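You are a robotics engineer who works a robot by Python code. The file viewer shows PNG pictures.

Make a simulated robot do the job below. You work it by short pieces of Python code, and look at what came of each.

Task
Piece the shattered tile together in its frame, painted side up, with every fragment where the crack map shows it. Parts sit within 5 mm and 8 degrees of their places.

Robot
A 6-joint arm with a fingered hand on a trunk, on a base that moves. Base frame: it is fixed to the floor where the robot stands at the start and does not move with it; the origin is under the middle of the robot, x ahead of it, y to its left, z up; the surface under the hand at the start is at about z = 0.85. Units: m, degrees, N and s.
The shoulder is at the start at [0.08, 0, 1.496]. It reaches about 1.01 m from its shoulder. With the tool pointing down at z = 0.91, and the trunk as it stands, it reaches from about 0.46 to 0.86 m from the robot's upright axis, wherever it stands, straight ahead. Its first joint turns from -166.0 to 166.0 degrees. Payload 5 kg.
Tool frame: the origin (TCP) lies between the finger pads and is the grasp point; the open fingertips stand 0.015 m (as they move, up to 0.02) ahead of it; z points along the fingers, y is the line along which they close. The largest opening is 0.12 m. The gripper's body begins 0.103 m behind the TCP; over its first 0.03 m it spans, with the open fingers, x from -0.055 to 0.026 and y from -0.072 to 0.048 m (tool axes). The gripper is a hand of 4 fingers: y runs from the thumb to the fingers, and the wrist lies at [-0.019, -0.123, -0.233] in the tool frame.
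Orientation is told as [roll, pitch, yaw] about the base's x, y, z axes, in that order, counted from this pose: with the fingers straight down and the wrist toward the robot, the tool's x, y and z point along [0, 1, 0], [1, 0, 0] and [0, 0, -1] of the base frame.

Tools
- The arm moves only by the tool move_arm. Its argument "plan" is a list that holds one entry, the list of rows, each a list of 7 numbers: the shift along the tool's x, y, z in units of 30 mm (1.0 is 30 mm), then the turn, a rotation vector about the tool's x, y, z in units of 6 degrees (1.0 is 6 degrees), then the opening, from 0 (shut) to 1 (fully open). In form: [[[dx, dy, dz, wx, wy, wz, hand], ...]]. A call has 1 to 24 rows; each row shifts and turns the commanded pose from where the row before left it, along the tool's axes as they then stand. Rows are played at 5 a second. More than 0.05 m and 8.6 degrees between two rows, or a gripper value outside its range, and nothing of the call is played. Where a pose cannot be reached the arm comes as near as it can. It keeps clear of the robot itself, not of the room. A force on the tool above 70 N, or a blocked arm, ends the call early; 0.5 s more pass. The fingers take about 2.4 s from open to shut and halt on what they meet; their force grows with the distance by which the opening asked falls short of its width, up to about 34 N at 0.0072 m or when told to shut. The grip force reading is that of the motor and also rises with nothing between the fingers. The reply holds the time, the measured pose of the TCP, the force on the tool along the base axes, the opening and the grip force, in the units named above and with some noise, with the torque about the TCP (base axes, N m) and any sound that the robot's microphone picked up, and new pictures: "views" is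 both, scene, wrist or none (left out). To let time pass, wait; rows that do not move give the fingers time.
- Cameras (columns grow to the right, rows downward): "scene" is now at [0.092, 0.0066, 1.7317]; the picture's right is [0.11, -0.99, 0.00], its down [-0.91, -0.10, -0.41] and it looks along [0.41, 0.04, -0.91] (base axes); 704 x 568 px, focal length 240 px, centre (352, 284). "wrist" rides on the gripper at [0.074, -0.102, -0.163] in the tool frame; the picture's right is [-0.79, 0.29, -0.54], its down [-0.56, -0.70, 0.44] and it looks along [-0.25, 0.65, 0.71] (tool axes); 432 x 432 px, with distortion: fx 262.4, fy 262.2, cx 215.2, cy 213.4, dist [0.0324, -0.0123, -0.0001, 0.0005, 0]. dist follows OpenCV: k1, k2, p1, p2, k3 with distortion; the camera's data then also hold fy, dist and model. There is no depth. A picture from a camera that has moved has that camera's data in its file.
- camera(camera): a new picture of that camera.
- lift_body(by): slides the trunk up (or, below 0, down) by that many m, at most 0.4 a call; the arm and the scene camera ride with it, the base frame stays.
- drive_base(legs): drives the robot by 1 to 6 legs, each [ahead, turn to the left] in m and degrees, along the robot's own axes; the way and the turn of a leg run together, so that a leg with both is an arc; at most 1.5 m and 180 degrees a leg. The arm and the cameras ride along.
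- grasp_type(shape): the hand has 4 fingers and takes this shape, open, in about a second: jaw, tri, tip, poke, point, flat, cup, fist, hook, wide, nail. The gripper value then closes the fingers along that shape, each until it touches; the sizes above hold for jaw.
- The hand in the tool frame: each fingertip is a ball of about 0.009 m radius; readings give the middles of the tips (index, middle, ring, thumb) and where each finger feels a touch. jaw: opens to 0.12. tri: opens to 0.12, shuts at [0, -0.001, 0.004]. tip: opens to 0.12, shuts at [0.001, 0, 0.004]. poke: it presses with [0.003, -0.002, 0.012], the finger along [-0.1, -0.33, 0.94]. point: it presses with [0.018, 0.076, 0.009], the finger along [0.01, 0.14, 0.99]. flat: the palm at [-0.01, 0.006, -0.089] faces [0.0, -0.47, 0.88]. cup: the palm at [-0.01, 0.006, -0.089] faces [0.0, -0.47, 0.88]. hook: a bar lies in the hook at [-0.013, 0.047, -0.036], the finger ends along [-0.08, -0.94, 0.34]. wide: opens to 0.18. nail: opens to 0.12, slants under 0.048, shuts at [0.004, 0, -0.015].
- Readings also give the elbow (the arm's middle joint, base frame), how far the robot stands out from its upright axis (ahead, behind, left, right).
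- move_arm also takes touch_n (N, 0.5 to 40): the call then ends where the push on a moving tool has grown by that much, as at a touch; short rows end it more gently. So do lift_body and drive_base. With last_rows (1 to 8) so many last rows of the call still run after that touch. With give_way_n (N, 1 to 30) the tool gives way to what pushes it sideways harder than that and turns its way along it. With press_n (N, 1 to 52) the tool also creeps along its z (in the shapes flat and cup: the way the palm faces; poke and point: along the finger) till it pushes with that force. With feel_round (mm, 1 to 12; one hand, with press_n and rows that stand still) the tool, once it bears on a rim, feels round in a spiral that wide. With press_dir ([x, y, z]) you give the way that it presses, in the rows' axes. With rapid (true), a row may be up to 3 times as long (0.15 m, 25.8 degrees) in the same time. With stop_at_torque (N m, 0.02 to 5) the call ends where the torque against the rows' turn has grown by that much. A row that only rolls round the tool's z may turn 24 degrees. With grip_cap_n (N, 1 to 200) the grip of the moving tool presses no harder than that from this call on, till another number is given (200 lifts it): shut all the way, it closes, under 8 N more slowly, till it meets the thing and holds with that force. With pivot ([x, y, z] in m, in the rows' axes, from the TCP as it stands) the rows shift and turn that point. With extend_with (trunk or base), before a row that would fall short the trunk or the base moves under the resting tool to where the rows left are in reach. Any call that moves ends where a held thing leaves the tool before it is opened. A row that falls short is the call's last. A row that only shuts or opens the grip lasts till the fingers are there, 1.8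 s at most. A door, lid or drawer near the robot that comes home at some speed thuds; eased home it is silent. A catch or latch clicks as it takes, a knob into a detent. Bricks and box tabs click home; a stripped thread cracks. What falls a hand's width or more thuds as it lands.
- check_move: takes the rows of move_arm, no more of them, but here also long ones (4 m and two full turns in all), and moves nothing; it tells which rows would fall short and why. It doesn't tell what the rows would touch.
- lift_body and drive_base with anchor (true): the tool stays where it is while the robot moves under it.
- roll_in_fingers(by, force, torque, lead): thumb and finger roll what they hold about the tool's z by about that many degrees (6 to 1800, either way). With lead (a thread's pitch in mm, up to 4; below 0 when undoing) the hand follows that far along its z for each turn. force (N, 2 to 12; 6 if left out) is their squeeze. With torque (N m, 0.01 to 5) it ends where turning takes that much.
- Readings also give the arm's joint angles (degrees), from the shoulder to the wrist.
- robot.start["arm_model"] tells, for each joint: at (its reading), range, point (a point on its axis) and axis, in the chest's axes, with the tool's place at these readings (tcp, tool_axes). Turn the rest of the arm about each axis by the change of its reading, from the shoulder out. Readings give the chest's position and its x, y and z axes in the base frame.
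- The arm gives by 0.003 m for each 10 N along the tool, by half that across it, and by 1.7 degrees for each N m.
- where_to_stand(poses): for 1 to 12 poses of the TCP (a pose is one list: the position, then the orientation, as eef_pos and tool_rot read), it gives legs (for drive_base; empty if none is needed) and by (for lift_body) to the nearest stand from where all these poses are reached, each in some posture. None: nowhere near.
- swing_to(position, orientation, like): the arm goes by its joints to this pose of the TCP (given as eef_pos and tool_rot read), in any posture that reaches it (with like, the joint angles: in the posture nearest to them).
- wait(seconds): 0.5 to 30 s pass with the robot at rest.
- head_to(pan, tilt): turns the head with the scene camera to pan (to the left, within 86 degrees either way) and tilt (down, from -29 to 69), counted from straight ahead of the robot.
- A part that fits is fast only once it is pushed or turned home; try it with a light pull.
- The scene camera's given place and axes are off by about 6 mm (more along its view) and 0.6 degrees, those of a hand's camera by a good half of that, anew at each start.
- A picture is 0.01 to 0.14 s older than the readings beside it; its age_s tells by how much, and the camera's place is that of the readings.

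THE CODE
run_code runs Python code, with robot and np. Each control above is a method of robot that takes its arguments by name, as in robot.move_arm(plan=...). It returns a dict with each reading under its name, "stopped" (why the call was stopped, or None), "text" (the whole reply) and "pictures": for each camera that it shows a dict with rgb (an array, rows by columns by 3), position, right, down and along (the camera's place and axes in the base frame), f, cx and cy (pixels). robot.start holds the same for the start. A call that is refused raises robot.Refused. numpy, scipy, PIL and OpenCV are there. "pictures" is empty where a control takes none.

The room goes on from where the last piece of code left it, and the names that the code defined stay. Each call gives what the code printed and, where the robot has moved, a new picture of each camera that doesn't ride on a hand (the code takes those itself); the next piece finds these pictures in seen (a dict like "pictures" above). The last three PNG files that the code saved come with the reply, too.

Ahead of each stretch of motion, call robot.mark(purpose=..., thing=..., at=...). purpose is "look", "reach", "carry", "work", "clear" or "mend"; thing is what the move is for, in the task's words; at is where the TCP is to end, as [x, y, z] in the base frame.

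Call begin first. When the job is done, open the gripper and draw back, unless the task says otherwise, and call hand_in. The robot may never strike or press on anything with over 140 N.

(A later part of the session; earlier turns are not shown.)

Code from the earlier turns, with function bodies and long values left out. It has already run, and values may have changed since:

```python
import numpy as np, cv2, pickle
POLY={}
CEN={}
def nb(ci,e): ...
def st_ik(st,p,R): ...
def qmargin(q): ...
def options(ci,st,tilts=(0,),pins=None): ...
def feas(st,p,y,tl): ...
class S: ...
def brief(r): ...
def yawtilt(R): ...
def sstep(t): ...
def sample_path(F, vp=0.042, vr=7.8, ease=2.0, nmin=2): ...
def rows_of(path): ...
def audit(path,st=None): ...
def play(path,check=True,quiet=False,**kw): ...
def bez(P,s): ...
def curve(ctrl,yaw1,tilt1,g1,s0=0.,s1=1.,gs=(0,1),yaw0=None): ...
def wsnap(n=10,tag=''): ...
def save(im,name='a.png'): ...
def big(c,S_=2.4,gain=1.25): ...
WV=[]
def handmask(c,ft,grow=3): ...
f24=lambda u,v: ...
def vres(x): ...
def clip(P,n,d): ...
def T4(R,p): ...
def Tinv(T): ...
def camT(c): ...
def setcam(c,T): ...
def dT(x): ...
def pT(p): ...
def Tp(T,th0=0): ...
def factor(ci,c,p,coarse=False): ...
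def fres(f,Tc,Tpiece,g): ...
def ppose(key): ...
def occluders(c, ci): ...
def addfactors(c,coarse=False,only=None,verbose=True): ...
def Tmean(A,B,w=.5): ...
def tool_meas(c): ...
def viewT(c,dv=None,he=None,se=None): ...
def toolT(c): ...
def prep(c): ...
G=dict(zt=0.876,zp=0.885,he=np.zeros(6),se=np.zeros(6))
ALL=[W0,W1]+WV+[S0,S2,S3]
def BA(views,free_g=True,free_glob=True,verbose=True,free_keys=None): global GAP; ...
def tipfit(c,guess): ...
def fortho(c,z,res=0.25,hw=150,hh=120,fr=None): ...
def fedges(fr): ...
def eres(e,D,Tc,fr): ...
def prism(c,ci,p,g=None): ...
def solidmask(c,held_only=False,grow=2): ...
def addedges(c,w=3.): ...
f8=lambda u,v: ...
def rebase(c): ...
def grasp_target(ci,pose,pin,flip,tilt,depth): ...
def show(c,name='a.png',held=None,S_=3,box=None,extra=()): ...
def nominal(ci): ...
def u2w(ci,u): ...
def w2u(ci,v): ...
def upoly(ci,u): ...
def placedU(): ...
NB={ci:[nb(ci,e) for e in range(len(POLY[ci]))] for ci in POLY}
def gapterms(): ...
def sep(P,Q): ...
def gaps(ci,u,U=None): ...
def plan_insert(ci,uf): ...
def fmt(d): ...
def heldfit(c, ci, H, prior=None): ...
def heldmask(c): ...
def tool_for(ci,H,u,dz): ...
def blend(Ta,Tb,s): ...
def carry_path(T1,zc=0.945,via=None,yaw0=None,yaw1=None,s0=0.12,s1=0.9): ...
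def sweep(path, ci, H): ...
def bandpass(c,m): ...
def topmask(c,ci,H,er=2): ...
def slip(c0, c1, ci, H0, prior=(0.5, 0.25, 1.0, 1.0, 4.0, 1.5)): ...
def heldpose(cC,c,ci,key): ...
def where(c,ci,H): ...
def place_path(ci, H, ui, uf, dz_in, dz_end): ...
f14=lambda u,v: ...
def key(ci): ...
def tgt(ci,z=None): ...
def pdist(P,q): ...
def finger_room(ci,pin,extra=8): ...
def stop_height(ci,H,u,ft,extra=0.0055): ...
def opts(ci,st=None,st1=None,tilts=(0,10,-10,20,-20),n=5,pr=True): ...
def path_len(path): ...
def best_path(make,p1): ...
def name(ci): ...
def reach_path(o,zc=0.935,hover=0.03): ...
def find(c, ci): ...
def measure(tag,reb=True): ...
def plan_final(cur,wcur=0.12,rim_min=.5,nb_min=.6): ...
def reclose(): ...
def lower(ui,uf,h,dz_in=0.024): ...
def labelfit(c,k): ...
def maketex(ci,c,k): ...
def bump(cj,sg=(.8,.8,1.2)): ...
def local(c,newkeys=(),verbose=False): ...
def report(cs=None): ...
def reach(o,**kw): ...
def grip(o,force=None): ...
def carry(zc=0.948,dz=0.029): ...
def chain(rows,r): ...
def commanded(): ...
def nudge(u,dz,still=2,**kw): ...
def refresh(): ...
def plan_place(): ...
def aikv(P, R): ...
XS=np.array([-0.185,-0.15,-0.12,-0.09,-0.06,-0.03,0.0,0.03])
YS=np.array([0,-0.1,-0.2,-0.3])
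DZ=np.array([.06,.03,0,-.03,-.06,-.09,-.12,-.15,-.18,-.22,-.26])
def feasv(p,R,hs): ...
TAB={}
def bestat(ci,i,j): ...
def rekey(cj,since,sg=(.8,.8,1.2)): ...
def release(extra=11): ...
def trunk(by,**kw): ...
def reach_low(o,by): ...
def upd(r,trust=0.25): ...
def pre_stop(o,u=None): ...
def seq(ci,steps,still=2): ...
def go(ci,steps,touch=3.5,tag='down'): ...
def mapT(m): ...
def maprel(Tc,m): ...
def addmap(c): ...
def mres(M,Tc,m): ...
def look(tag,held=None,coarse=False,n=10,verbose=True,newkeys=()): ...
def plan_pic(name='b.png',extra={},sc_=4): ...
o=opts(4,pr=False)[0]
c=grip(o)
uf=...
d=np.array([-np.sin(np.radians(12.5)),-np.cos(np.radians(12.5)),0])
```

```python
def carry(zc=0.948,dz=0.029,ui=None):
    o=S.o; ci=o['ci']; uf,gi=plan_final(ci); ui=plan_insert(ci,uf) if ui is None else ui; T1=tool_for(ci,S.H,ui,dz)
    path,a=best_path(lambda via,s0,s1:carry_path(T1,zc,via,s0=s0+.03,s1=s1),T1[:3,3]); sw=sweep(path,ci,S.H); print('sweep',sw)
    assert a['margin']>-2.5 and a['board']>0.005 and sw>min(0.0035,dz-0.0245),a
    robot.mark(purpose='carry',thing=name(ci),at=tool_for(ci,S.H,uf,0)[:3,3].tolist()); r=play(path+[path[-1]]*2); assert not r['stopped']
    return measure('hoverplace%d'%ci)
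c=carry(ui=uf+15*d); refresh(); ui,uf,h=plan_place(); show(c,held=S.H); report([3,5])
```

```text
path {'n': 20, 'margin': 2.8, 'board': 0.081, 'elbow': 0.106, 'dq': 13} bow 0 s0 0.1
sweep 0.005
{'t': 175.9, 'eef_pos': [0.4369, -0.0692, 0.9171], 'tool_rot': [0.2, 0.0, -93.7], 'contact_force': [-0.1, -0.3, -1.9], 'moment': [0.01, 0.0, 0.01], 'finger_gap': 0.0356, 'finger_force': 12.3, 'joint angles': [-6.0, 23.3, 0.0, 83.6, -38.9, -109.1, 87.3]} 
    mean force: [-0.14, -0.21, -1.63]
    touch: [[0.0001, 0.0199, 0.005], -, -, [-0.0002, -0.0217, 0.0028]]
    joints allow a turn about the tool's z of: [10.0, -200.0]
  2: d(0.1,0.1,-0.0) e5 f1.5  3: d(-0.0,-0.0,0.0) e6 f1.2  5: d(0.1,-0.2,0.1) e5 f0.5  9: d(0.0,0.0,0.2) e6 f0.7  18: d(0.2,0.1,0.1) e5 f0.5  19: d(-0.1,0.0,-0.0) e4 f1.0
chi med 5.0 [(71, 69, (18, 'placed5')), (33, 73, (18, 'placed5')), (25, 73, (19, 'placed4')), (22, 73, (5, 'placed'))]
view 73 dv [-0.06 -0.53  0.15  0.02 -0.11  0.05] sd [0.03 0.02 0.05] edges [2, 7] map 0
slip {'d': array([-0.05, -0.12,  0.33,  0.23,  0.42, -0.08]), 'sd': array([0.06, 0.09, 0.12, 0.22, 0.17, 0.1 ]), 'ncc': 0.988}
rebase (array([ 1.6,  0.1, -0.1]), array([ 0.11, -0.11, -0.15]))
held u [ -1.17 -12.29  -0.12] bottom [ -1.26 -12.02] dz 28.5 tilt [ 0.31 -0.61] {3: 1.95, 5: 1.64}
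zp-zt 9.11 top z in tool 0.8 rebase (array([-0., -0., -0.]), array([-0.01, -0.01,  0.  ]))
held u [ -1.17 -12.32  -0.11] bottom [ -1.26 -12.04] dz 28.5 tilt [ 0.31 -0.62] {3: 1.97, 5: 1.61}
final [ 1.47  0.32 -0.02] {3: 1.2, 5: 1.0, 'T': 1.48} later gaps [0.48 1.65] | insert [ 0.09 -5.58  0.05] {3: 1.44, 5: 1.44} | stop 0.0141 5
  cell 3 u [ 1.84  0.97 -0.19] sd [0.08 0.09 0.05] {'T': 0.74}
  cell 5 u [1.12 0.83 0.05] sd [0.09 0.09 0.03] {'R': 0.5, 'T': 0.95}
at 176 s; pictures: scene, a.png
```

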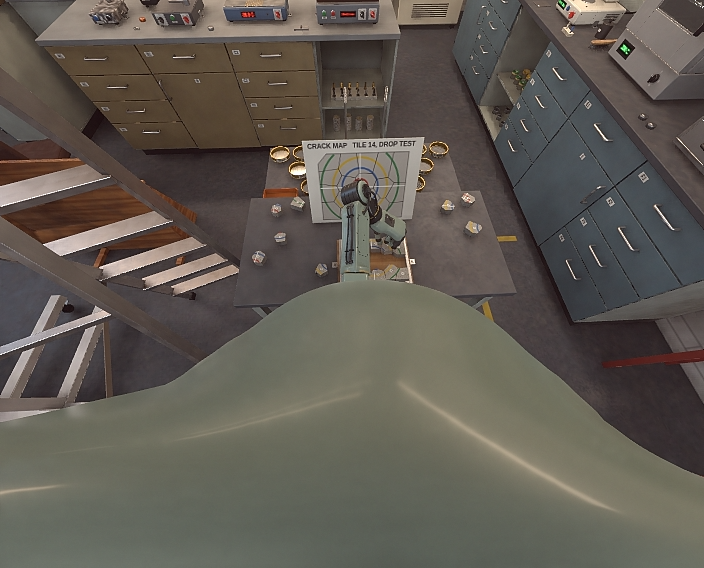

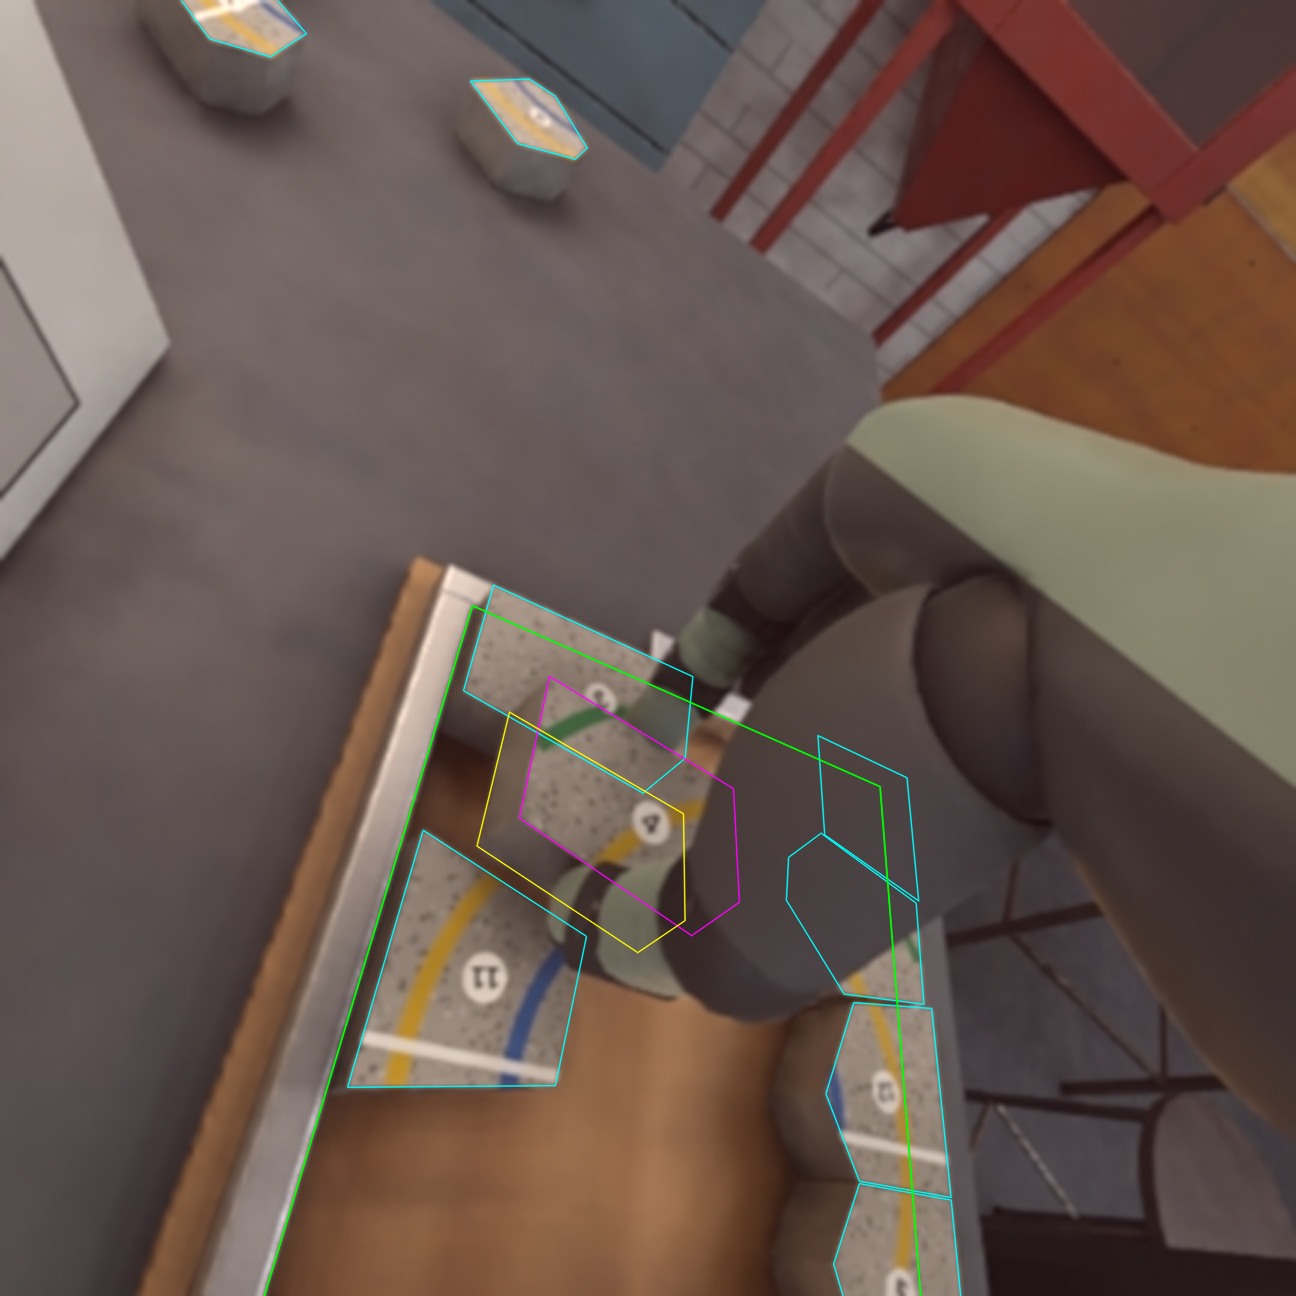

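```python
u0=uf+13*d; uf2=uf+[-0.1,-0.1,0]
c=go(4,[(u0,0.0262),(u0,0.023),(uf2+11*d,0.0195),(uf2+7.5*d,0.0165),(uf2+3.5*d,0.0148),(uf2,0.0142)]); show(c,held=S.H)
```

```text
{'t': 177.7, 'eef_pos': [0.4501, -0.0678, 0.9039], 'tool_rot': [-0.4, -0.1, -93.7], 'contact_force': [0.1, -0.4, -1.8], 'moment': [-0.01, -0.02, 0.01], 'finger_gap': 0.0356, 'finger_force': 12.3, 'joint angles': [-5.7, 25.1, 0.0, 78.4, -38.3, -106.8, 89.0]} 
    mean force: [-0.1, -0.02, -1.2]
    touch: [[0.0002, 0.0197, 0.006], -, -, [0.0003, -0.0217, 0.0026]]
    joints allow a turn about the tool's z of: [20.0, -260.0]
  2: d(0.1,0.1,0.0) e5 f1.5  3: d(-0.0,-0.0,0.0) e6 f1.0  5: d(0.2,-0.1,-0.2) e7 f0.4  9: d(-0.0,-0.0,0.4) e5 f0.5  18: d(0.2,0.1,-0.9) e4 f0.3  19: d(-0.0,0.0,-0.0) e4 f1.0
chi med 4.4 [(93, 69, (18, 'placed5')), (22, 74, (18, 'placed5')), (20, 74, (19, 'placed4')), (17, 69, (5, 'placed'))]
view 74 dv [-0.65  0.99  0.07  0.05 -0.02  0.04] sd [0.03 0.02 0.06] edges [2, 7] map 0
slip {'d': array([-0.07, -0.08,  0.39,  0.18,  0.45, -0.07]), 'sd': array([0.05, 0.09, 0.12, 0.22, 0.17, 0.1 ]), 'ncc': 0.988}
held u [ 1.84 -0.22 -0.11] bottom [ 1.74 -0.15] dz 14.8 tilt [ 0.25 -0.12] {3: 1.63, 5: 0.59, 'T': 1.92}
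at 178 s; pictures: scene, a.png
```

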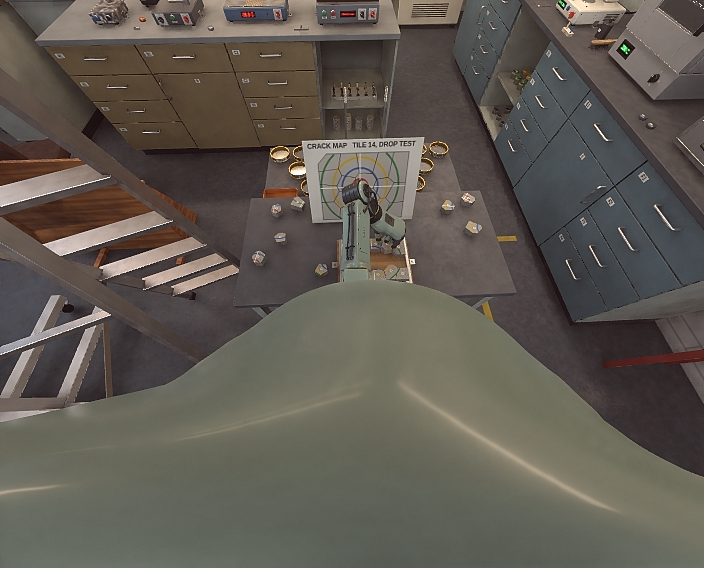

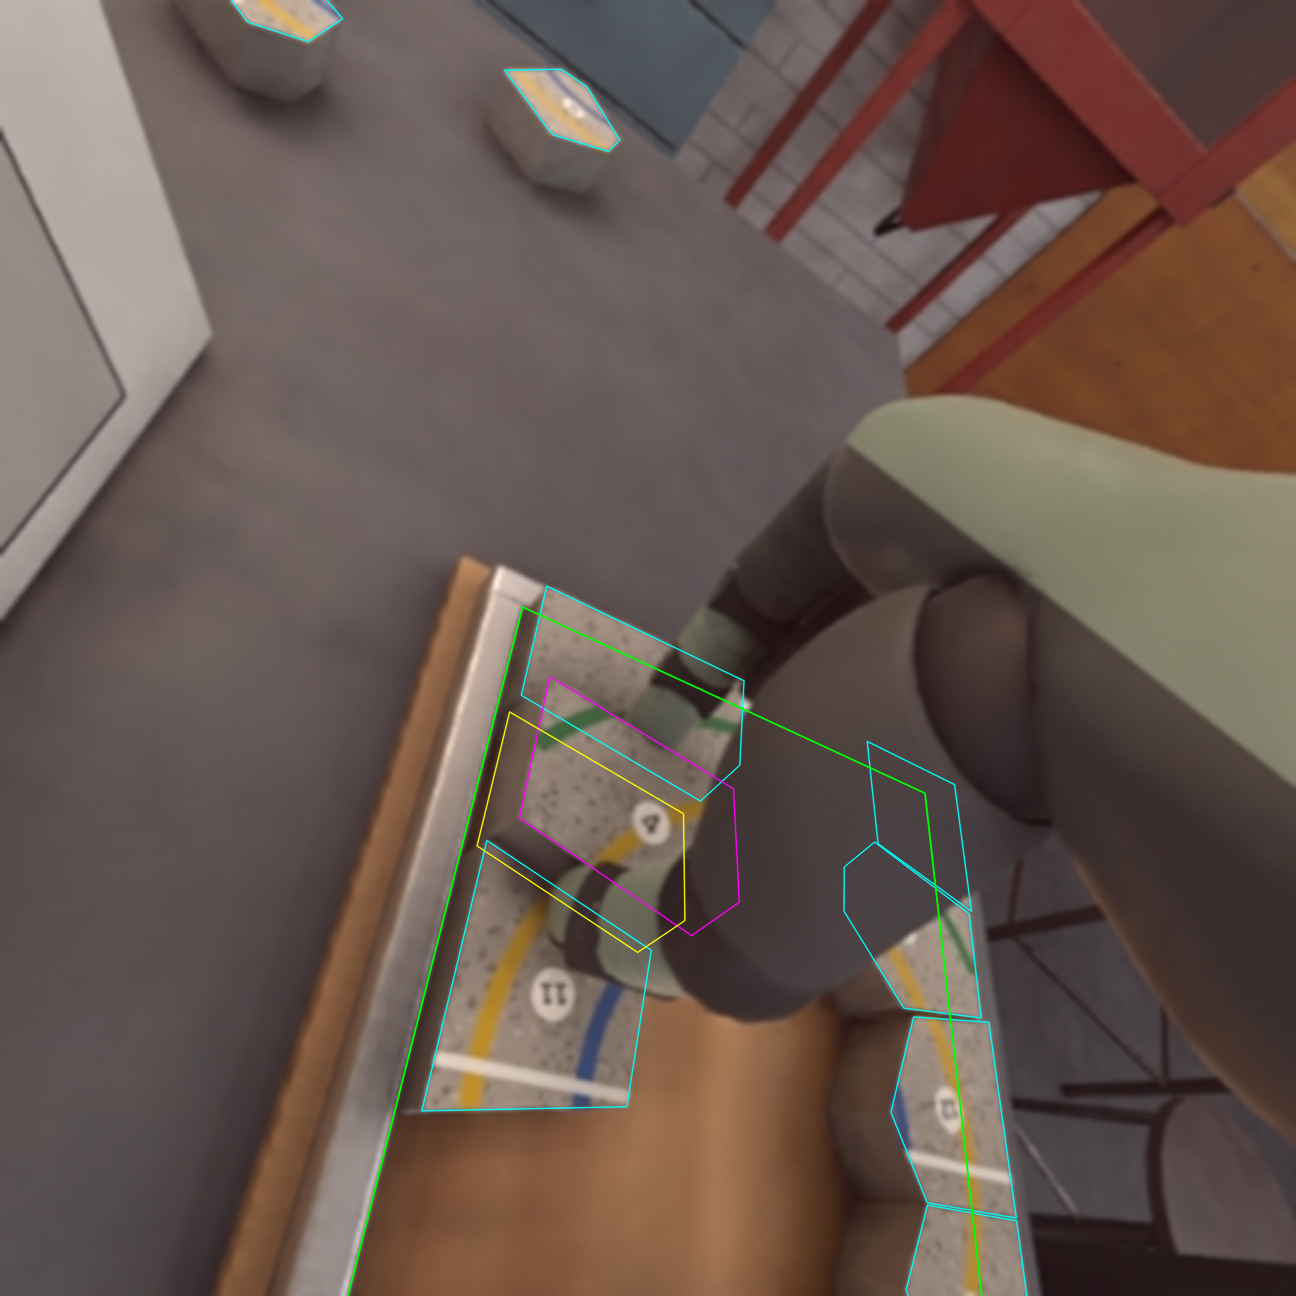

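```python
c=release(); show(c)
```

```text
{'t': 179.1, 'eef_pos': [0.45, -0.0677, 0.9044], 'tool_rot': [-0.4, -0.1, -93.7], 'contact_force': [-0.4, -0.5, 0.5], 'moment': [-0.01, 0.02, 0.01], 'finger_gap': 0.052, 'finger_force': 0.0, 'joint angles': [-5.7, 25.1, 0.0, 78.5, -38.3, -106.8, 89.0]} 
    mean force: [-0.04, -0.05, -0.47]
    joints allow a turn about the tool's z of: [20.0, -260.0]
  2: d(0.1,0.1,0.0) e5 f1.6  3: d(0.0,0.0,-0.0) e6 f0.9  4: d(0.0,0.0,0.0) e6 f0.7  5: d(-0.0,-0.0,-0.0) e7 f0.6  9: d(-0.0,-0.1,0.3) e5 f0.5  18: d(0.2,0.1,-0.8) e3 f0.3  19: d(0.0,0.0,0.0) e4 f1.0
chi med 4.2 [(93, 69, (18, 'placed5')), (17, 69, (5, 'placed')), (16, 75, (18, 'placed5')), (14, 75, (19, 'placed4'))]
view 75 dv [-0.92  0.92  0.05  0.05  0.03  0.01] sd [0.13 0.04 0.08] edges [2, 7] map 0
fit shift on release [-1.6   0.86 -0.5 ]
  cell 4 u [ 0.24  0.64 -0.61] sd [0.11 0.07 0.12] {3: 0.8, 5: 1.96, 'T': 1.02}
  cell 5 u [1.24 0.8  0.15] sd [0.12 0.12 0.22] {4: 1.96, 'R': 0.31, 'T': 0.94}
  cell 3 u [ 0.56  0.41 -1.12] sd [0.12 0.05 0.08] {4: 0.8, 'T': 0.87}
at 179 s; pictures: scene, a.png
```

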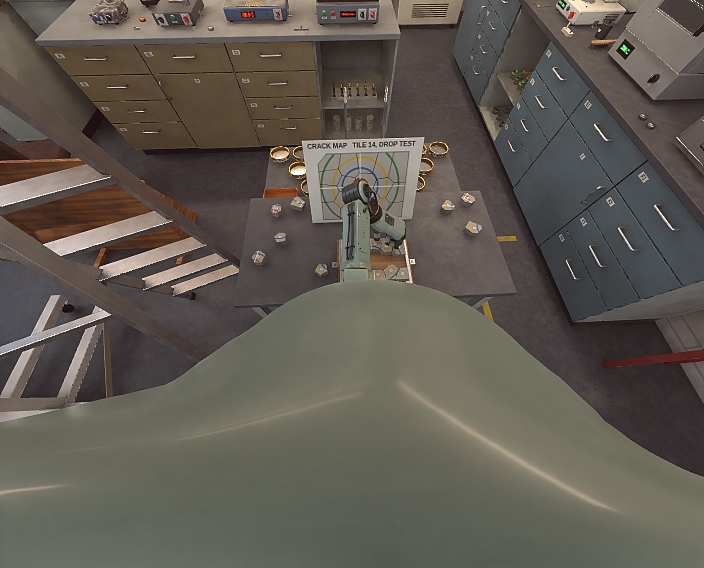

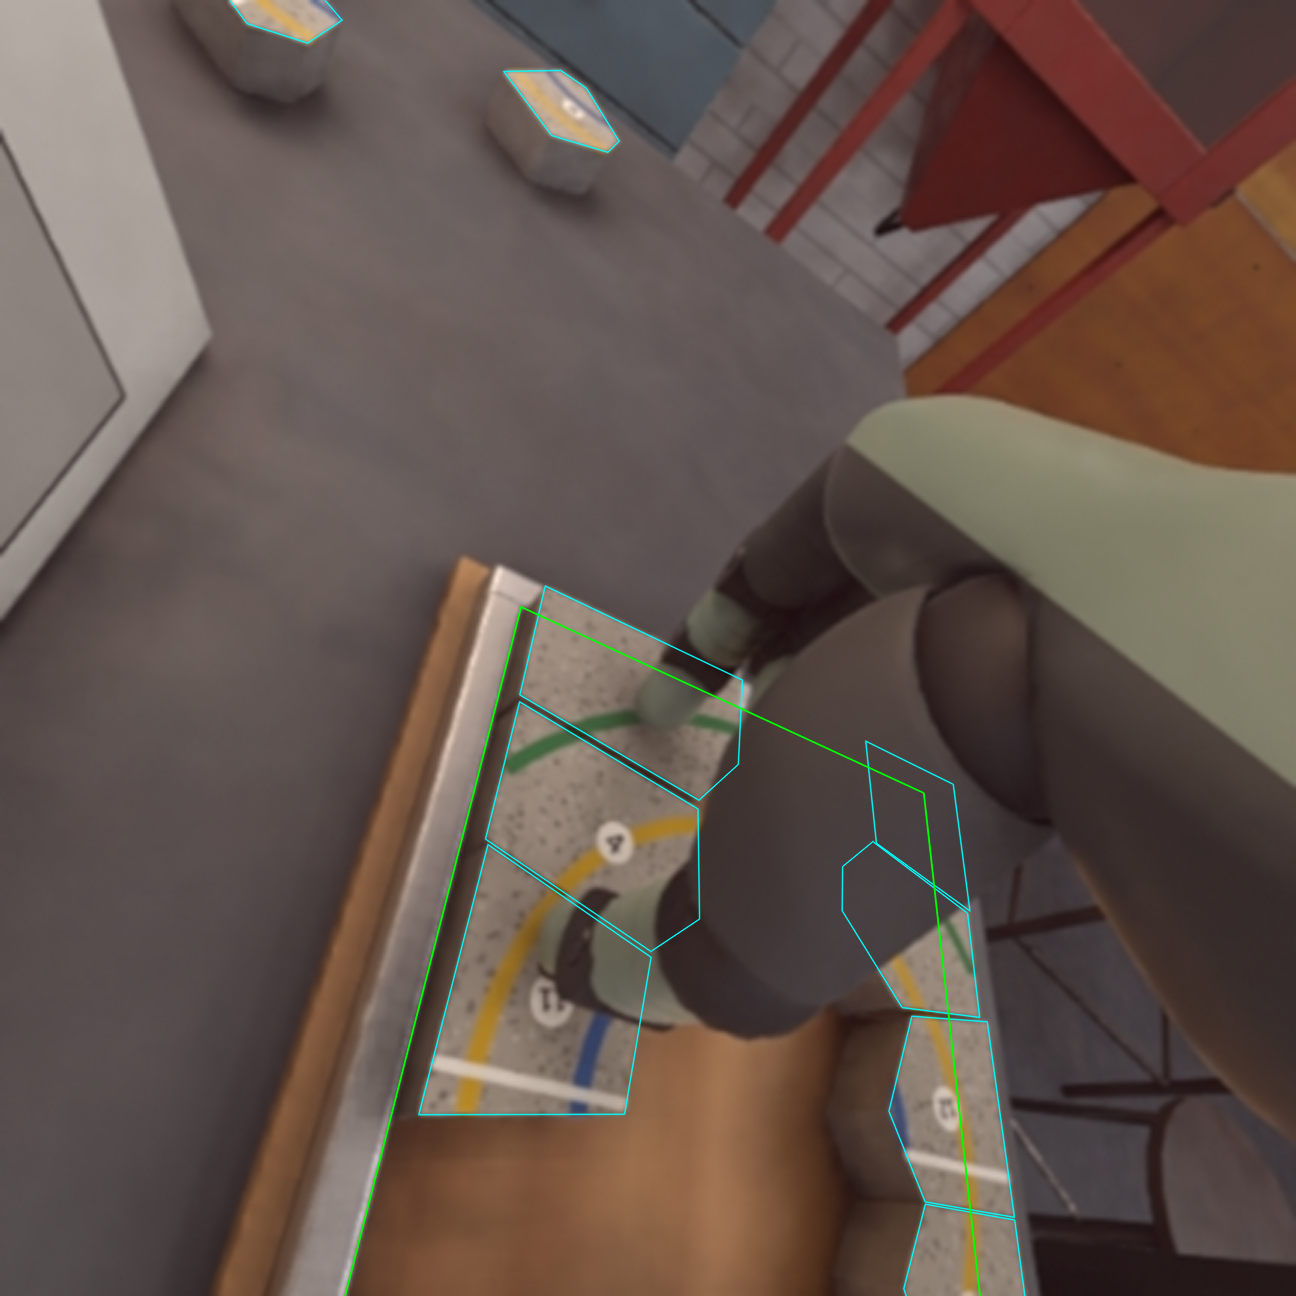

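```python
print(np.round(XS,3),np.round(YS,3),np.round(DZ,3))
j=int(np.argmin(np.abs(YS)))
for ci in (2,12,7,13,14,10,9,8):
    print('cell',ci)
    seenk=set()
    for oo in sorted(TAB[ci],key=lambda o:o['cost']):
        kk=(tuple(NB[ci][e] for e in oo['pin']['e']),oo['flip'],oo['tilt'])
        if kk in seenk or oo['cost']>6: continue
        line=''; anyok=False
        for x in (-0.18,-0.12,-0.06,0.0):
            i=int(np.argmin(np.abs(XS-x))); A_,B_=oo['A'][i,j],oo['B'][i,j]
            s=''.join('#' if a and b else 'p' if a else 's' if b else '.' for a,b in zip(A_,B_)); line+=' '+s; anyok|=A_.any() and B_.any()
        if anyok: seenk.add(kk); print('  c%.1f'%oo['cost'],kk,line)
        if len(seenk)>=6: break
```

```text
[-0.185 -0.15  -0.12  -0.09  -0.06  -0.03   0.     0.03 ] [ 0.  -0.1 -0.2 -0.3] [ 0.06  0.03  0.   -0.03 -0.06 -0.09 -0.12 -0.15 -0.18 -0.22 -0.26]
cell 2
  c0.2 ((7, 0), 0, 0)  ssssss..... ssssss..... ssssss....p ......ppp..
  c0.8 ((7, 0), 0, -10)  ssssss..... ssssss....p ssssssppppp ...ppppppp.
  c1.5 ((3, 1), 1, 0)  ssssspppppp s###pppppp. ###pppppp.. ##pppppp...
  c2.0 ((3, 1), 1, 10)  sssss##pppp ss####pppp. #####pppp.. ####pppp...
  c2.0 ((3, 1), 1, -10)  ssss.pppppp s#pppppppp. #pppppppp.. #ppppppp...
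  c2.3 ((7, 0), 0, -20)  ssssss..... ssssssppppp sss###ppppp .ppppppppp.
cell 12
  c2.6 ((17, 7), 0, 0)  ######..... pppp##..... .....p..... ...........
  c3.1 ((17, 7), 0, 10)  ######..... ....pp..... ........... ...........
  c3.1 ((17, 7), 0, -10)  ######..... ######..... pppppp..... ...........
  c3.1 ((18, 11), 0, 0)  ######..... ######..... ...sss..... ...........
  c3.6 ((18, 11), 0, 10)  ######..... ######..... ######..... ...........
  c3.6 ((18, 11), 0, -10)  ######..... ######..... ........... ...........
cell 7
  c1.3 ((13, 6), 0, 0)  #######.... #####s..... ####ss..... pppsss.....
  c1.4 ((12, 2), 1, 0)  #ppppppp... ppppppp.... pppppp..... pppppp.....
  c1.6 ((11, 8), 1, 0)  ##ppppp.... #pppppp.... pppppp..... pppppp.....
  c1.8 ((13, 6), 0, 10)  #######pp.. ######p.... #####...... ####s......
  c1.8 ((13, 6), 0, -10)  ss####..... ####ss..... ###sss..... pp.........
  c1.8 ((13, 6), 1, 10)  s.....pp... ...ppp..... ppppp...... pppp.......
cell 13
  c2.2 ((14, 12), 1, -20)  ss.....pppp s..pppppppp ppppppppp.. pppppppp...
  c4.8 ((14, 12), 1, -30)  s....pppppp .ppppppppp. pppppppp... ppppppp....
cell 14
  c1.9 ((19, 9), 0, 0)  ssss##p.... s####s..... ppp........ pp.........
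  c2.2 ((15, 8), 0, 0)  ######pp... ######p.... ######p.... ppppp#.....
  c2.4 ((19, 9), 0, 10)  ss####pp... pppp##..... pppp....... ppp........
  c2.4 ((19, 9), 0, -10)  ssssss..... sss#ss..... .pp........ p..........
  c2.7 ((15, 8), 0, 10)  #######p... ######p.... #####p..... ####pp.....
  c2.7 ((15, 8), 0, -10)  ######ppp.. ######pp... pppp##p.... pppppp.....
cell 10
  c2.2 ((0, 9), 0, -10)  sssss...... sss...ppppp ss.pppppppp #ppppppppp.
  c3.8 ((0, 9), 0, -20)  ssssss..... sssss.....p sss..pppppp ssppppppp..
cell 9
  c0.1 ((10, 8), 1, 0)  sss........ ss......... ss......... s.......ppp
  c1.1 ((10, 8), 1, -10)  ss......... s.......... s.........p .....pppppp
  c3.4 ((10, 8), 1, 10)  sss........ ss......... ss......... s.........p
  c4.8 ((10, 8), 0, 20)  ..s........ s....pppppp ..pppppppp. ppppppppp..
cell 8
  c1.7 ((14, 3), 0, 0)  ssssss..... ssssss..... ssssss.pppp ...pppppppp
  c2.2 ((14, 3), 0, 10)  ssssss..... ssssss..... ssssss..ppp ....ppppppp
  c2.2 ((14, 3), 0, -10)  ssssss..... ssssss..... .....sppppp ...pppppppp
  c3.2 ((9, 2), 0, -10)  sssssss.... ssssss..... ssssss..... ssssss.pppp
  c3.3 ((13, 3), 0, 0)  ssssss..... ssssss..... .....s.pppp ...pppppppp
  c3.3 ((13, 4), 0, 0)  ssssss..... ssssss..... ....ss...pp ....ppppppp
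at 179 s; pictures: none, as the robot has not moved
```

```python
for dz in (-0.05,-0.075,-0.09,-0.105):
    print('dz',dz); st=S.base+(dz,)
    for ci in (2,12,7): opts(ci,st=st,tilts=(0,5,10,15,20,-5,-10),n=2)
uf,gi=plan_final(2,rim_min=1.5,nb_min=.8); print(uf,fmt(gaps(2,uf))); ui=plan_insert(2,uf); print(ui,fmt(gaps(2,ui)))
```

```text
dz -0.05
12 0 c2.6 nb[17, 7] dev15 off3 mg8 w42 tl0 -17>-23 m12,9 board0.172 room0.173
12 1 c2.7 nb[17, 7] dev15 off3 mg8 w42 tl5 -17>-23 m10,8 board0.174 room0.173
7 0 c1.3 nb[13, 6] dev11 off1 mg9 w46 tl0 -41>59 m11,16 board0.133 room0.039
7 1 c1.4 nb[13, 6] dev11 off1 mg9 w46 tl5 -41>59 m13,13 board0.129 room0.039
dz -0.075
2 0 c1.6 nb[3, 1] dev11 off-2 mg8 w49 tl5 -30>-82 m5,3 board0.119 room0.083
2 1 c1.9 nb[3, 1] dev11 off-2 mg8 w49 tl0 -30>-82 m8,0 board0.104 room0.083
12 0 c2.6 nb[17, 7] dev15 off3 mg8 w42 tl0 -17>-23 m13,10 board0.172 room0.173
12 1 c2.7 nb[17, 7] dev15 off3 mg8 w42 tl5 -17>-23 m11,9 board0.174 room0.173
7 0 c1.3 nb[13, 6] dev11 off1 mg9 w46 tl0 -41>59 m8,12 board0.133 room0.039
7 1 c1.4 nb[13, 6] dev11 off1 mg9 w46 tl5 -41>59 m10,10 board0.129 room0.039
dz -0.09
2 0 c1.8 nb[3, 1] dev11 off-2 mg8 w49 tl5 -30>-82 m12,2 board0.119 room0.083
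2 1 c2.0 nb[3, 1] dev11 off-2 mg8 w49 tl10 -30>-82 m9,5 board0.130 room0.083
12 0 c2.6 nb[17, 7] dev15 off3 mg8 w42 tl0 -17>-23 m14,11 board0.172 room0.173
12 1 c2.7 nb[17, 7] dev15 off3 mg8 w42 tl5 -17>-23 m12,10 board0.174 room0.173
7 0 c1.3 nb[13, 6] dev11 off1 mg9 w46 tl0 -41>59 m6,10 board0.133 room0.039
7 1 c1.4 nb[13, 6] dev11 off1 mg9 w46 tl5 -41>59 m8,8 board0.129 room0.039
dz -0.105
2 0 c2.0 nb[3, 1] dev11 off-2 mg8 w49 tl10 -30>-82 m14,3 board0.130 room0.083
2 1 c2.6 nb[6, 3] dev12 off-4 mg7 w51 tl-5 -7>-59 m8,5 board0.120 room0.079
12 0 c3.1 nb[18, 11] dev17 off2 mg8 w39 tl0 57>51 m16,10 board0.167 room0.147
12 1 c3.2 nb[18, 11] dev17 off2 mg8 w39 tl5 57>51 m13,7 board0.163 room0.147
7 0 c1.3 nb[13, 6] dev11 off1 mg9 w46 tl0 -41>59 m4,8 board0.133 room0.039
7 1 c1.4 nb[13, 6] dev11 off1 mg9 w46 tl5 -41>59 m7,6 board0.129 room0.039
[-0.46100366  0.30207243 -0.00350548] {1: 0.86, 3: 2.08, 6: 2.35, 'T': 1.49}
[ 0.30566791 -1.3203092  -1.1205805 ] {1: 2.44, 3: 1.97, 6: 2.1, 'T': 2.74}
at 179 s; pictures: none, as the robot has not moved
```

```python
o=opts(2,st=S.base+(-0.08,),tilts=(5,),n=2)[0]; c=reach_low(o,-0.03); show(c); print(find(c,2))
```

```text
2 0 c1.7 nb[3, 1] dev11 off-2 mg8 w49 tl5 -30>-82 m8,3 board0.119 room0.083
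2 1 c2.8 nb[3, 1] dev15 off0 mg9 w50 tl5 -34>-86 m10,1 board0.115 room0.086
path {'n': 13, 'margin': 3.2, 'board': 0.099, 'elbow': 0.13, 'dq': 12} bow 0 s0 0.1
{'t': 183.2, 'eef_pos': [0.5794, -0.4106, 0.9099], 'tool_rot': [4.9, -0.3, -30.5], 'contact_force': [-0.6, 0.1, -0.1], 'moment': [-0.01, -0.02, 0.02], 'finger_gap': 0.0638, 'finger_force': 0.0, 'joint angles': [34.5, 50.1, 0.0, 38.6, 8.0, -52.0, -5.1]} 
stand [-0.1853  0.      0.     -0.08  ] [-0.695, 0.145]
  2: d(0.0,0.0,0.1) e6 f0.9  8: d(0.0,-0.0,-0.1) e5 f1.3  9: d(-0.0,0.0,0.0) e6 f1.2
chi med 4.1 [(93, 69, (18, 'placed5')), (23, 74, (18, 'placed5')), (21, 74, (19, 'placed4')), (17, 69, (5, 'placed'))]
view 76 dv [-0.42  0.49 -0.12  0.14  0.04 -0.06] sd [0.09 0.08 0.14] edges [] map 0
rebase (array([-0.6, -0.4,  0.6]), array([0.03, 0.  , 0.05]))
True
at 183 s; pictures: scene, a.png
```

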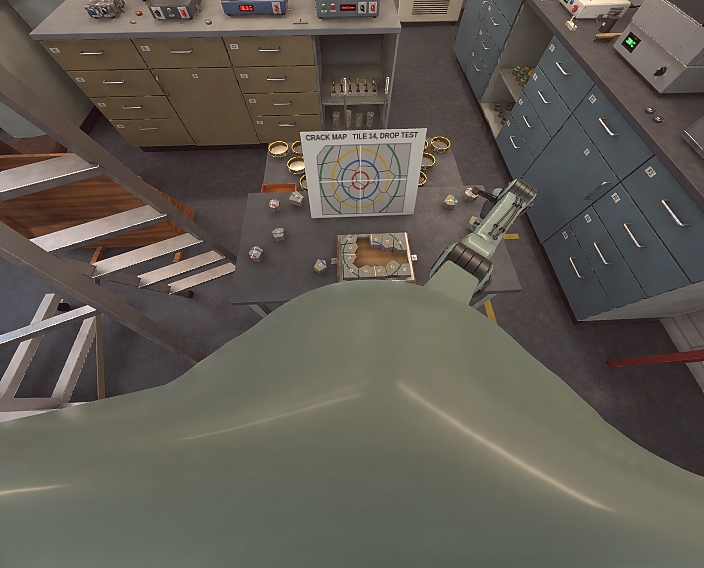

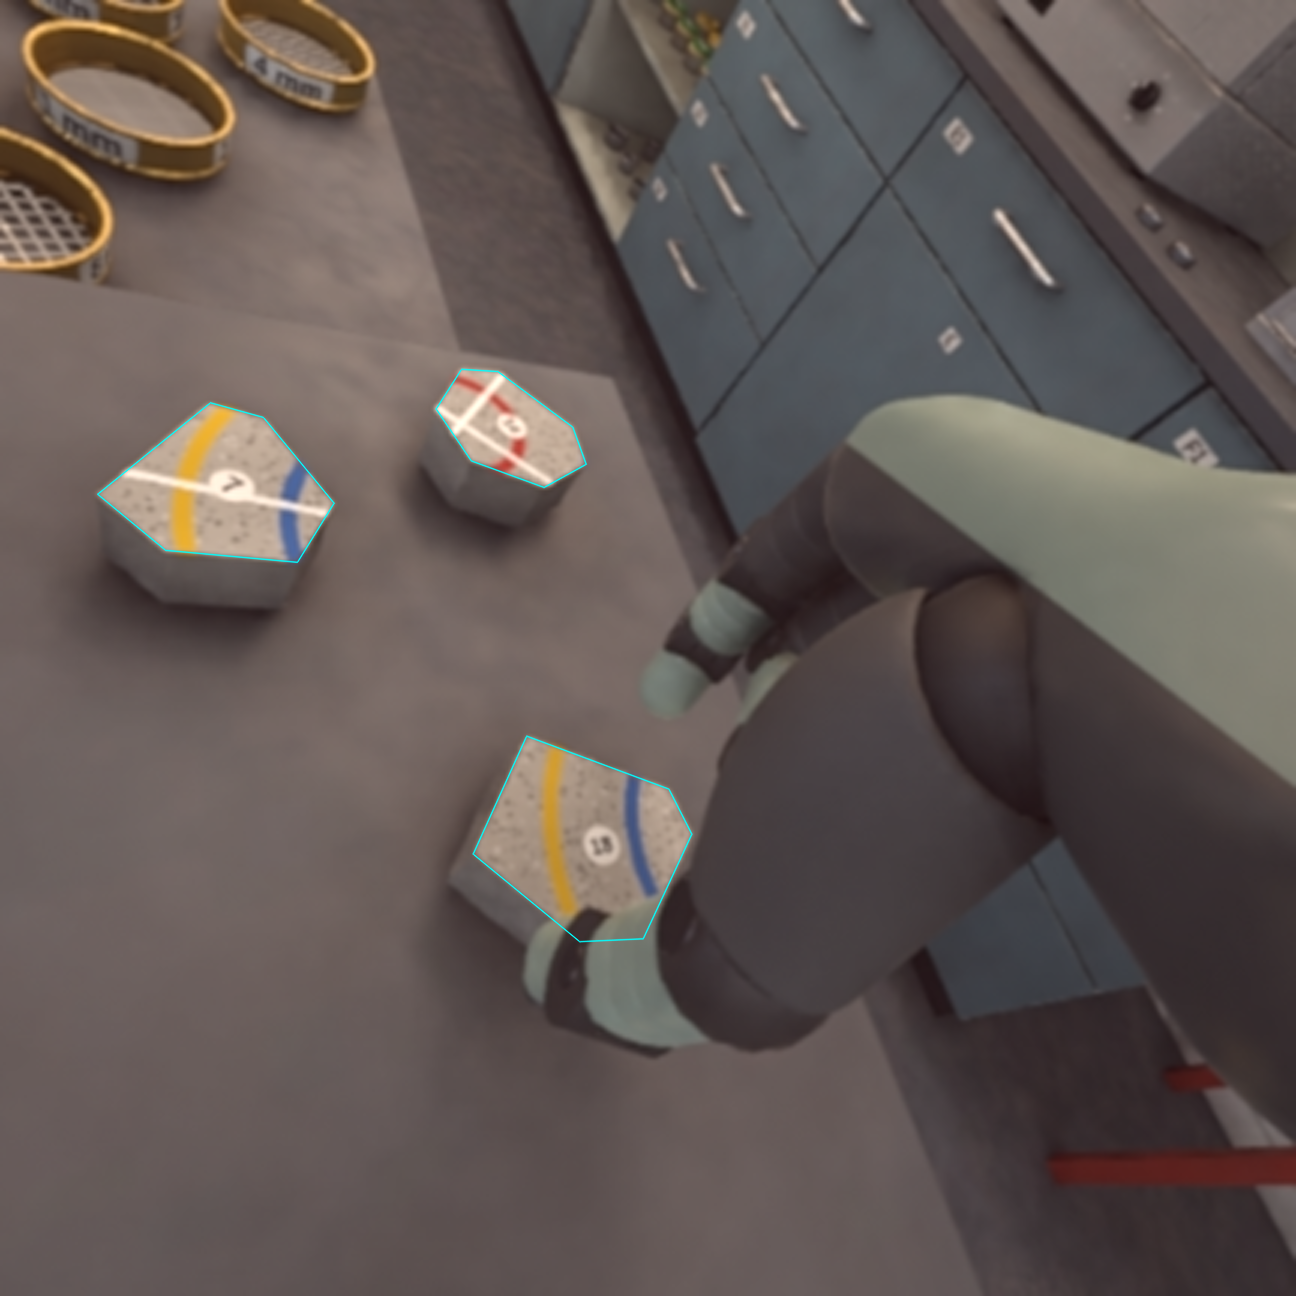

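```python
c=grip(o,force=14); show(c,held=S.H)
```

```text
texture 0.93
grasp error mm [ 0.5  0.1 -1.2]
{'t': 186.2, 'eef_pos': [0.5815, -0.4113, 0.8777], 'tool_rot': [4.9, -0.2, -30.5], 'contact_force': [0.7, 0.8, 0.2], 'moment': [0.02, 0.0, 0.0], 'finger_gap': 0.0443, 'finger_force': 14.0, 'joint angles': [34.4, 53.3, 0.0, 26.9, 9.1, -43.4, -6.7]} 
    mean force: [-0.04, -0.04, 0.01]
    touch: [[-0.001, 0.0225, 0.0054], -, -, [-0.001, -0.0257, 0.0032]]
    joints allow a turn about the tool's z of: [30.0, 0.0]
closure {'d': array([ 0.1 , -0.03, -0.01,  0.15,  0.  , -0.  ]), 'sd': array([0.03, 0.04, 0.05, 0.09, 0.02, 0.02]), 'e': 4.0, 'frac': np.float64(0.77)} w 49.5 top z in tool -1.1
at 186 s; pictures: scene, a.png
```

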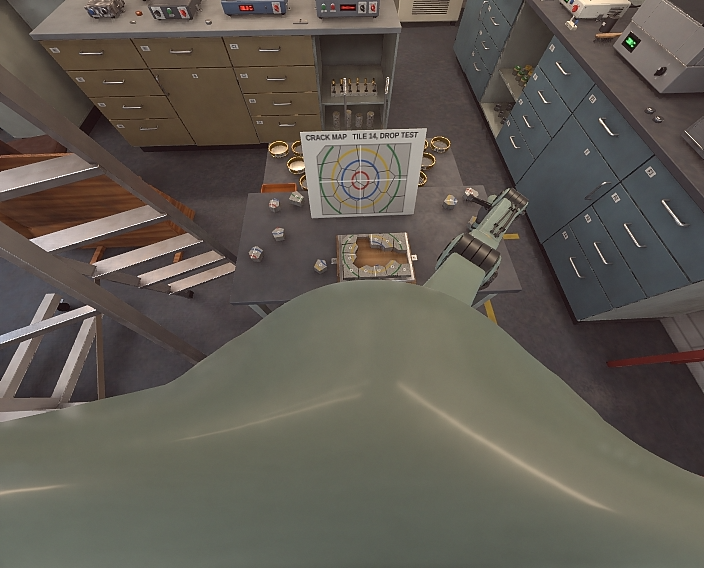

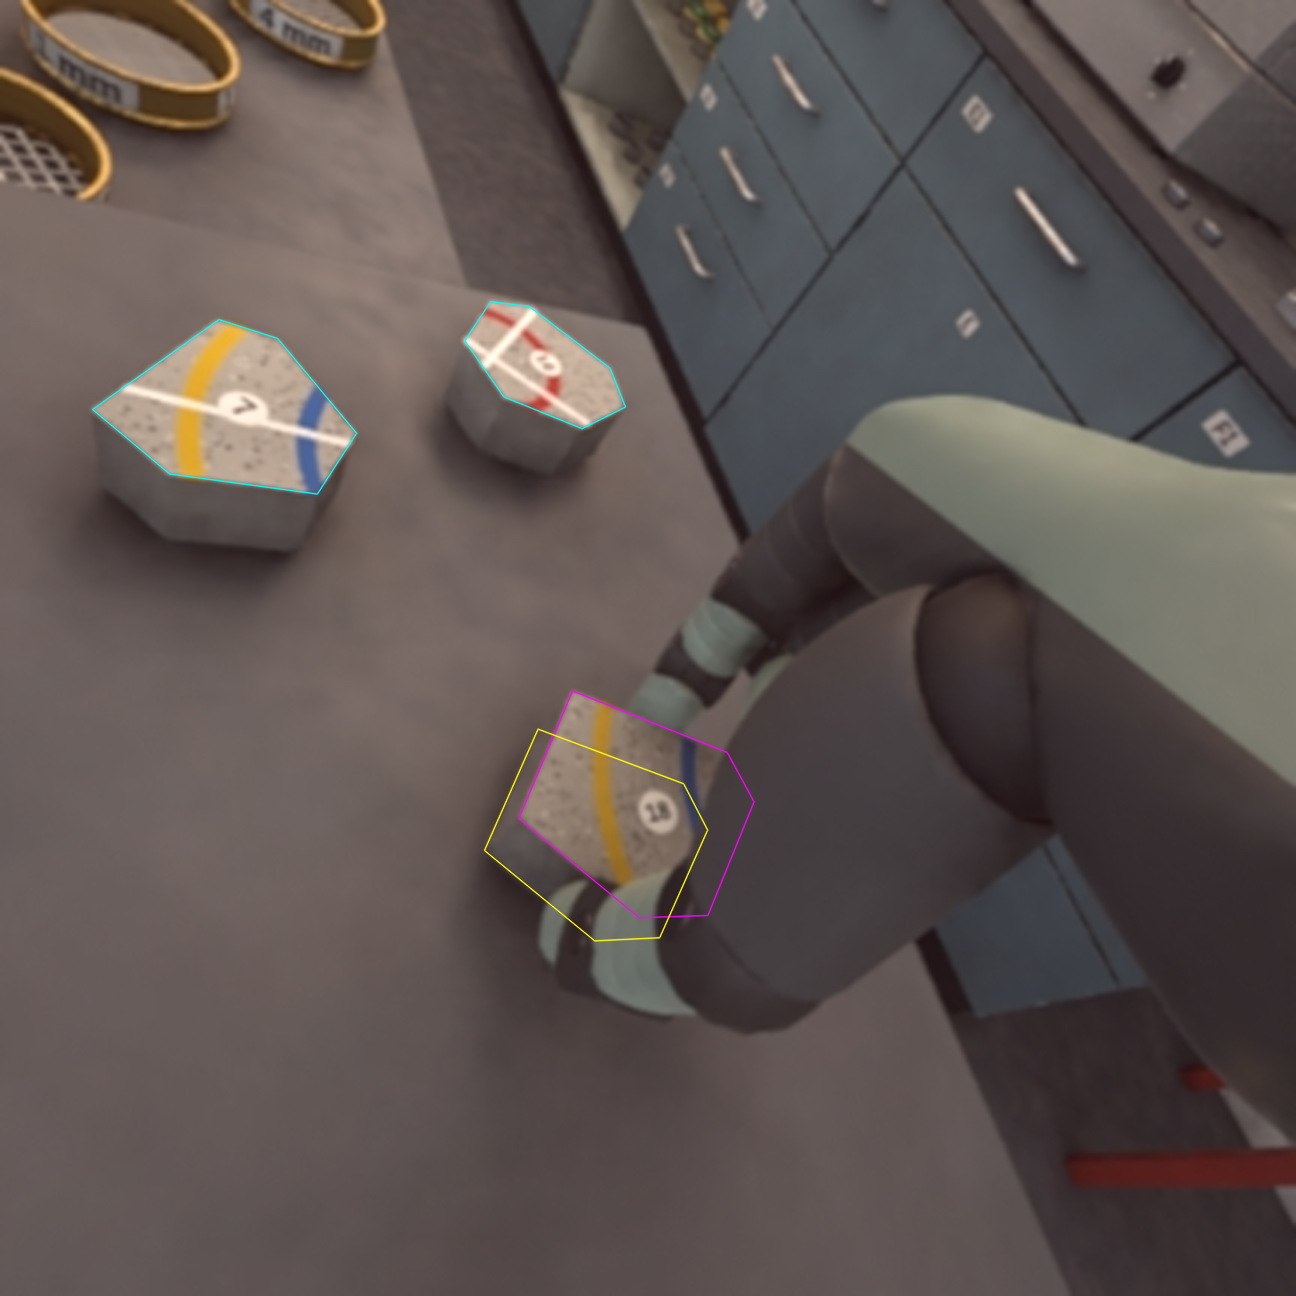

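```python
c=carry(); refresh(); ui,uf,h=plan_place(); show(c,held=S.H); report([1,3,6,4])
```

```text
path {'n': 16, 'margin': 2.1, 'board': 0.119, 'elbow': 0.082, 'dq': 14} bow 0 s0 0.1
sweep 0.005
{'t': 190.0, 'eef_pos': [0.4368, 0.0237, 0.918], 'tool_rot': [4.7, 0.1, -84.1], 'contact_force': [0.3, 0.2, -1.7], 'moment': [-0.01, -0.03, -0.01], 'finger_gap': 0.042, 'finger_force': 14.1, 'joint angles': [-16.0, 21.2, 0.0, 91.9, -40.0, -110.4, 86.5]} 
    mean force: [-0.45, 0.28, -1.67]
    touch: [[-0.0011, 0.0239, 0.0047], -, -, [-0.0018, -0.0262, 0.003]]
    joints allow a turn about the tool's z of: [10.0, -190.0]
  1: d(-0.0,0.1,0.1) e5 f1.1  3: d(-0.0,-0.3,0.3) e5 f0.4  4: d(0.0,0.0,-0.0) e5 f0.4  5: d(-0.0,-0.0,0.0) e5 f0.5  6: d(-0.1,-0.1,-0.1) e5 f0.8  9: d(-0.1,-0.1,0.4) e6 f1.6  11: d(0.1,0.1,-0.1) e3 f0.9  17: d(-0.1,-0.1,-0.0) e4 f0.7  18: d(0.1,0.0,0.0) e5 f0.8
chi med 6.2 [(126, 79, (11, 'placed3')), (41, 79, (6, 'placed')), (41, 79, (17, 'placed6')), (25, 79, (1, 'placed3'))]
view 79 dv [-0.25 -0.49 -0.15  0.05  0.07  0.02] sd [0.03 0.02 0.03] edges [2, 7, 8] map 100
slip {'d': array([-0.94,  0.  , -0.28,  0.38,  0.87, -0.97]), 'sd': array([0.11, 0.15, 0.23, 0.2 , 0.22, 0.12]), 'ncc': 0.978}
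rebase (array([ 0.3, -0.1,  0.9]), array([ 0.2 ,  0.04, -0.07]))
held u [ 0.54 -1.84 -0.2 ] bottom [ 0.33 -1.5 ] dz 30.7 tilt [ 0.63 -0.72] {1: 2.14, 3: 1.68, 6: 2.24, 'T': 3.23}
zp-zt 9.12 top z in tool -0.9 rebase (array([0.1, 0.1, 0. ]), array([-0.02,  0.02, -0.02]))
held u [ 0.6  -1.8  -0.23] bottom [ 0.38 -1.45] dz 30.6 tilt [ 0.65 -0.72] {1: 2.26, 3: 1.65, 6: 2.31, 'T': 3.16}
final [-0.51  0.29 -0.  ] {1: 0.89, 3: 2.18, 6: 2.31, 'T': 1.49} later gaps [0.48 1.49] | insert [ 0.3  -1.29 -1.1 ] {1: 2.49, 3: 2.02, 6: 2.12, 'T': 2.71} | stop 0.016 3
  cell 1 u [-0.51  0.65 -1.45] sd [0.1  0.09 0.07] {6: 2.25, 'L': 0.61, 'T': 0.97, 'C': 0.28}
  cell 3 u [ 0.6   0.51 -1.1 ] sd [0.09 0.09 0.08] {4: 0.8, 'T': 0.76}
  cell 6 u [-0.98 -0.71  0.04] sd [0.1  0.09 0.09] {1: 2.25, 11: 1.98, 'L': 0.66}
  cell 4 u [ 0.27  0.74 -0.61] sd [0.09 0.09 0.11] {3: 0.8, 5: 1.97, 'T': 0.9}
at 190 s; pictures: scene, a.png
```

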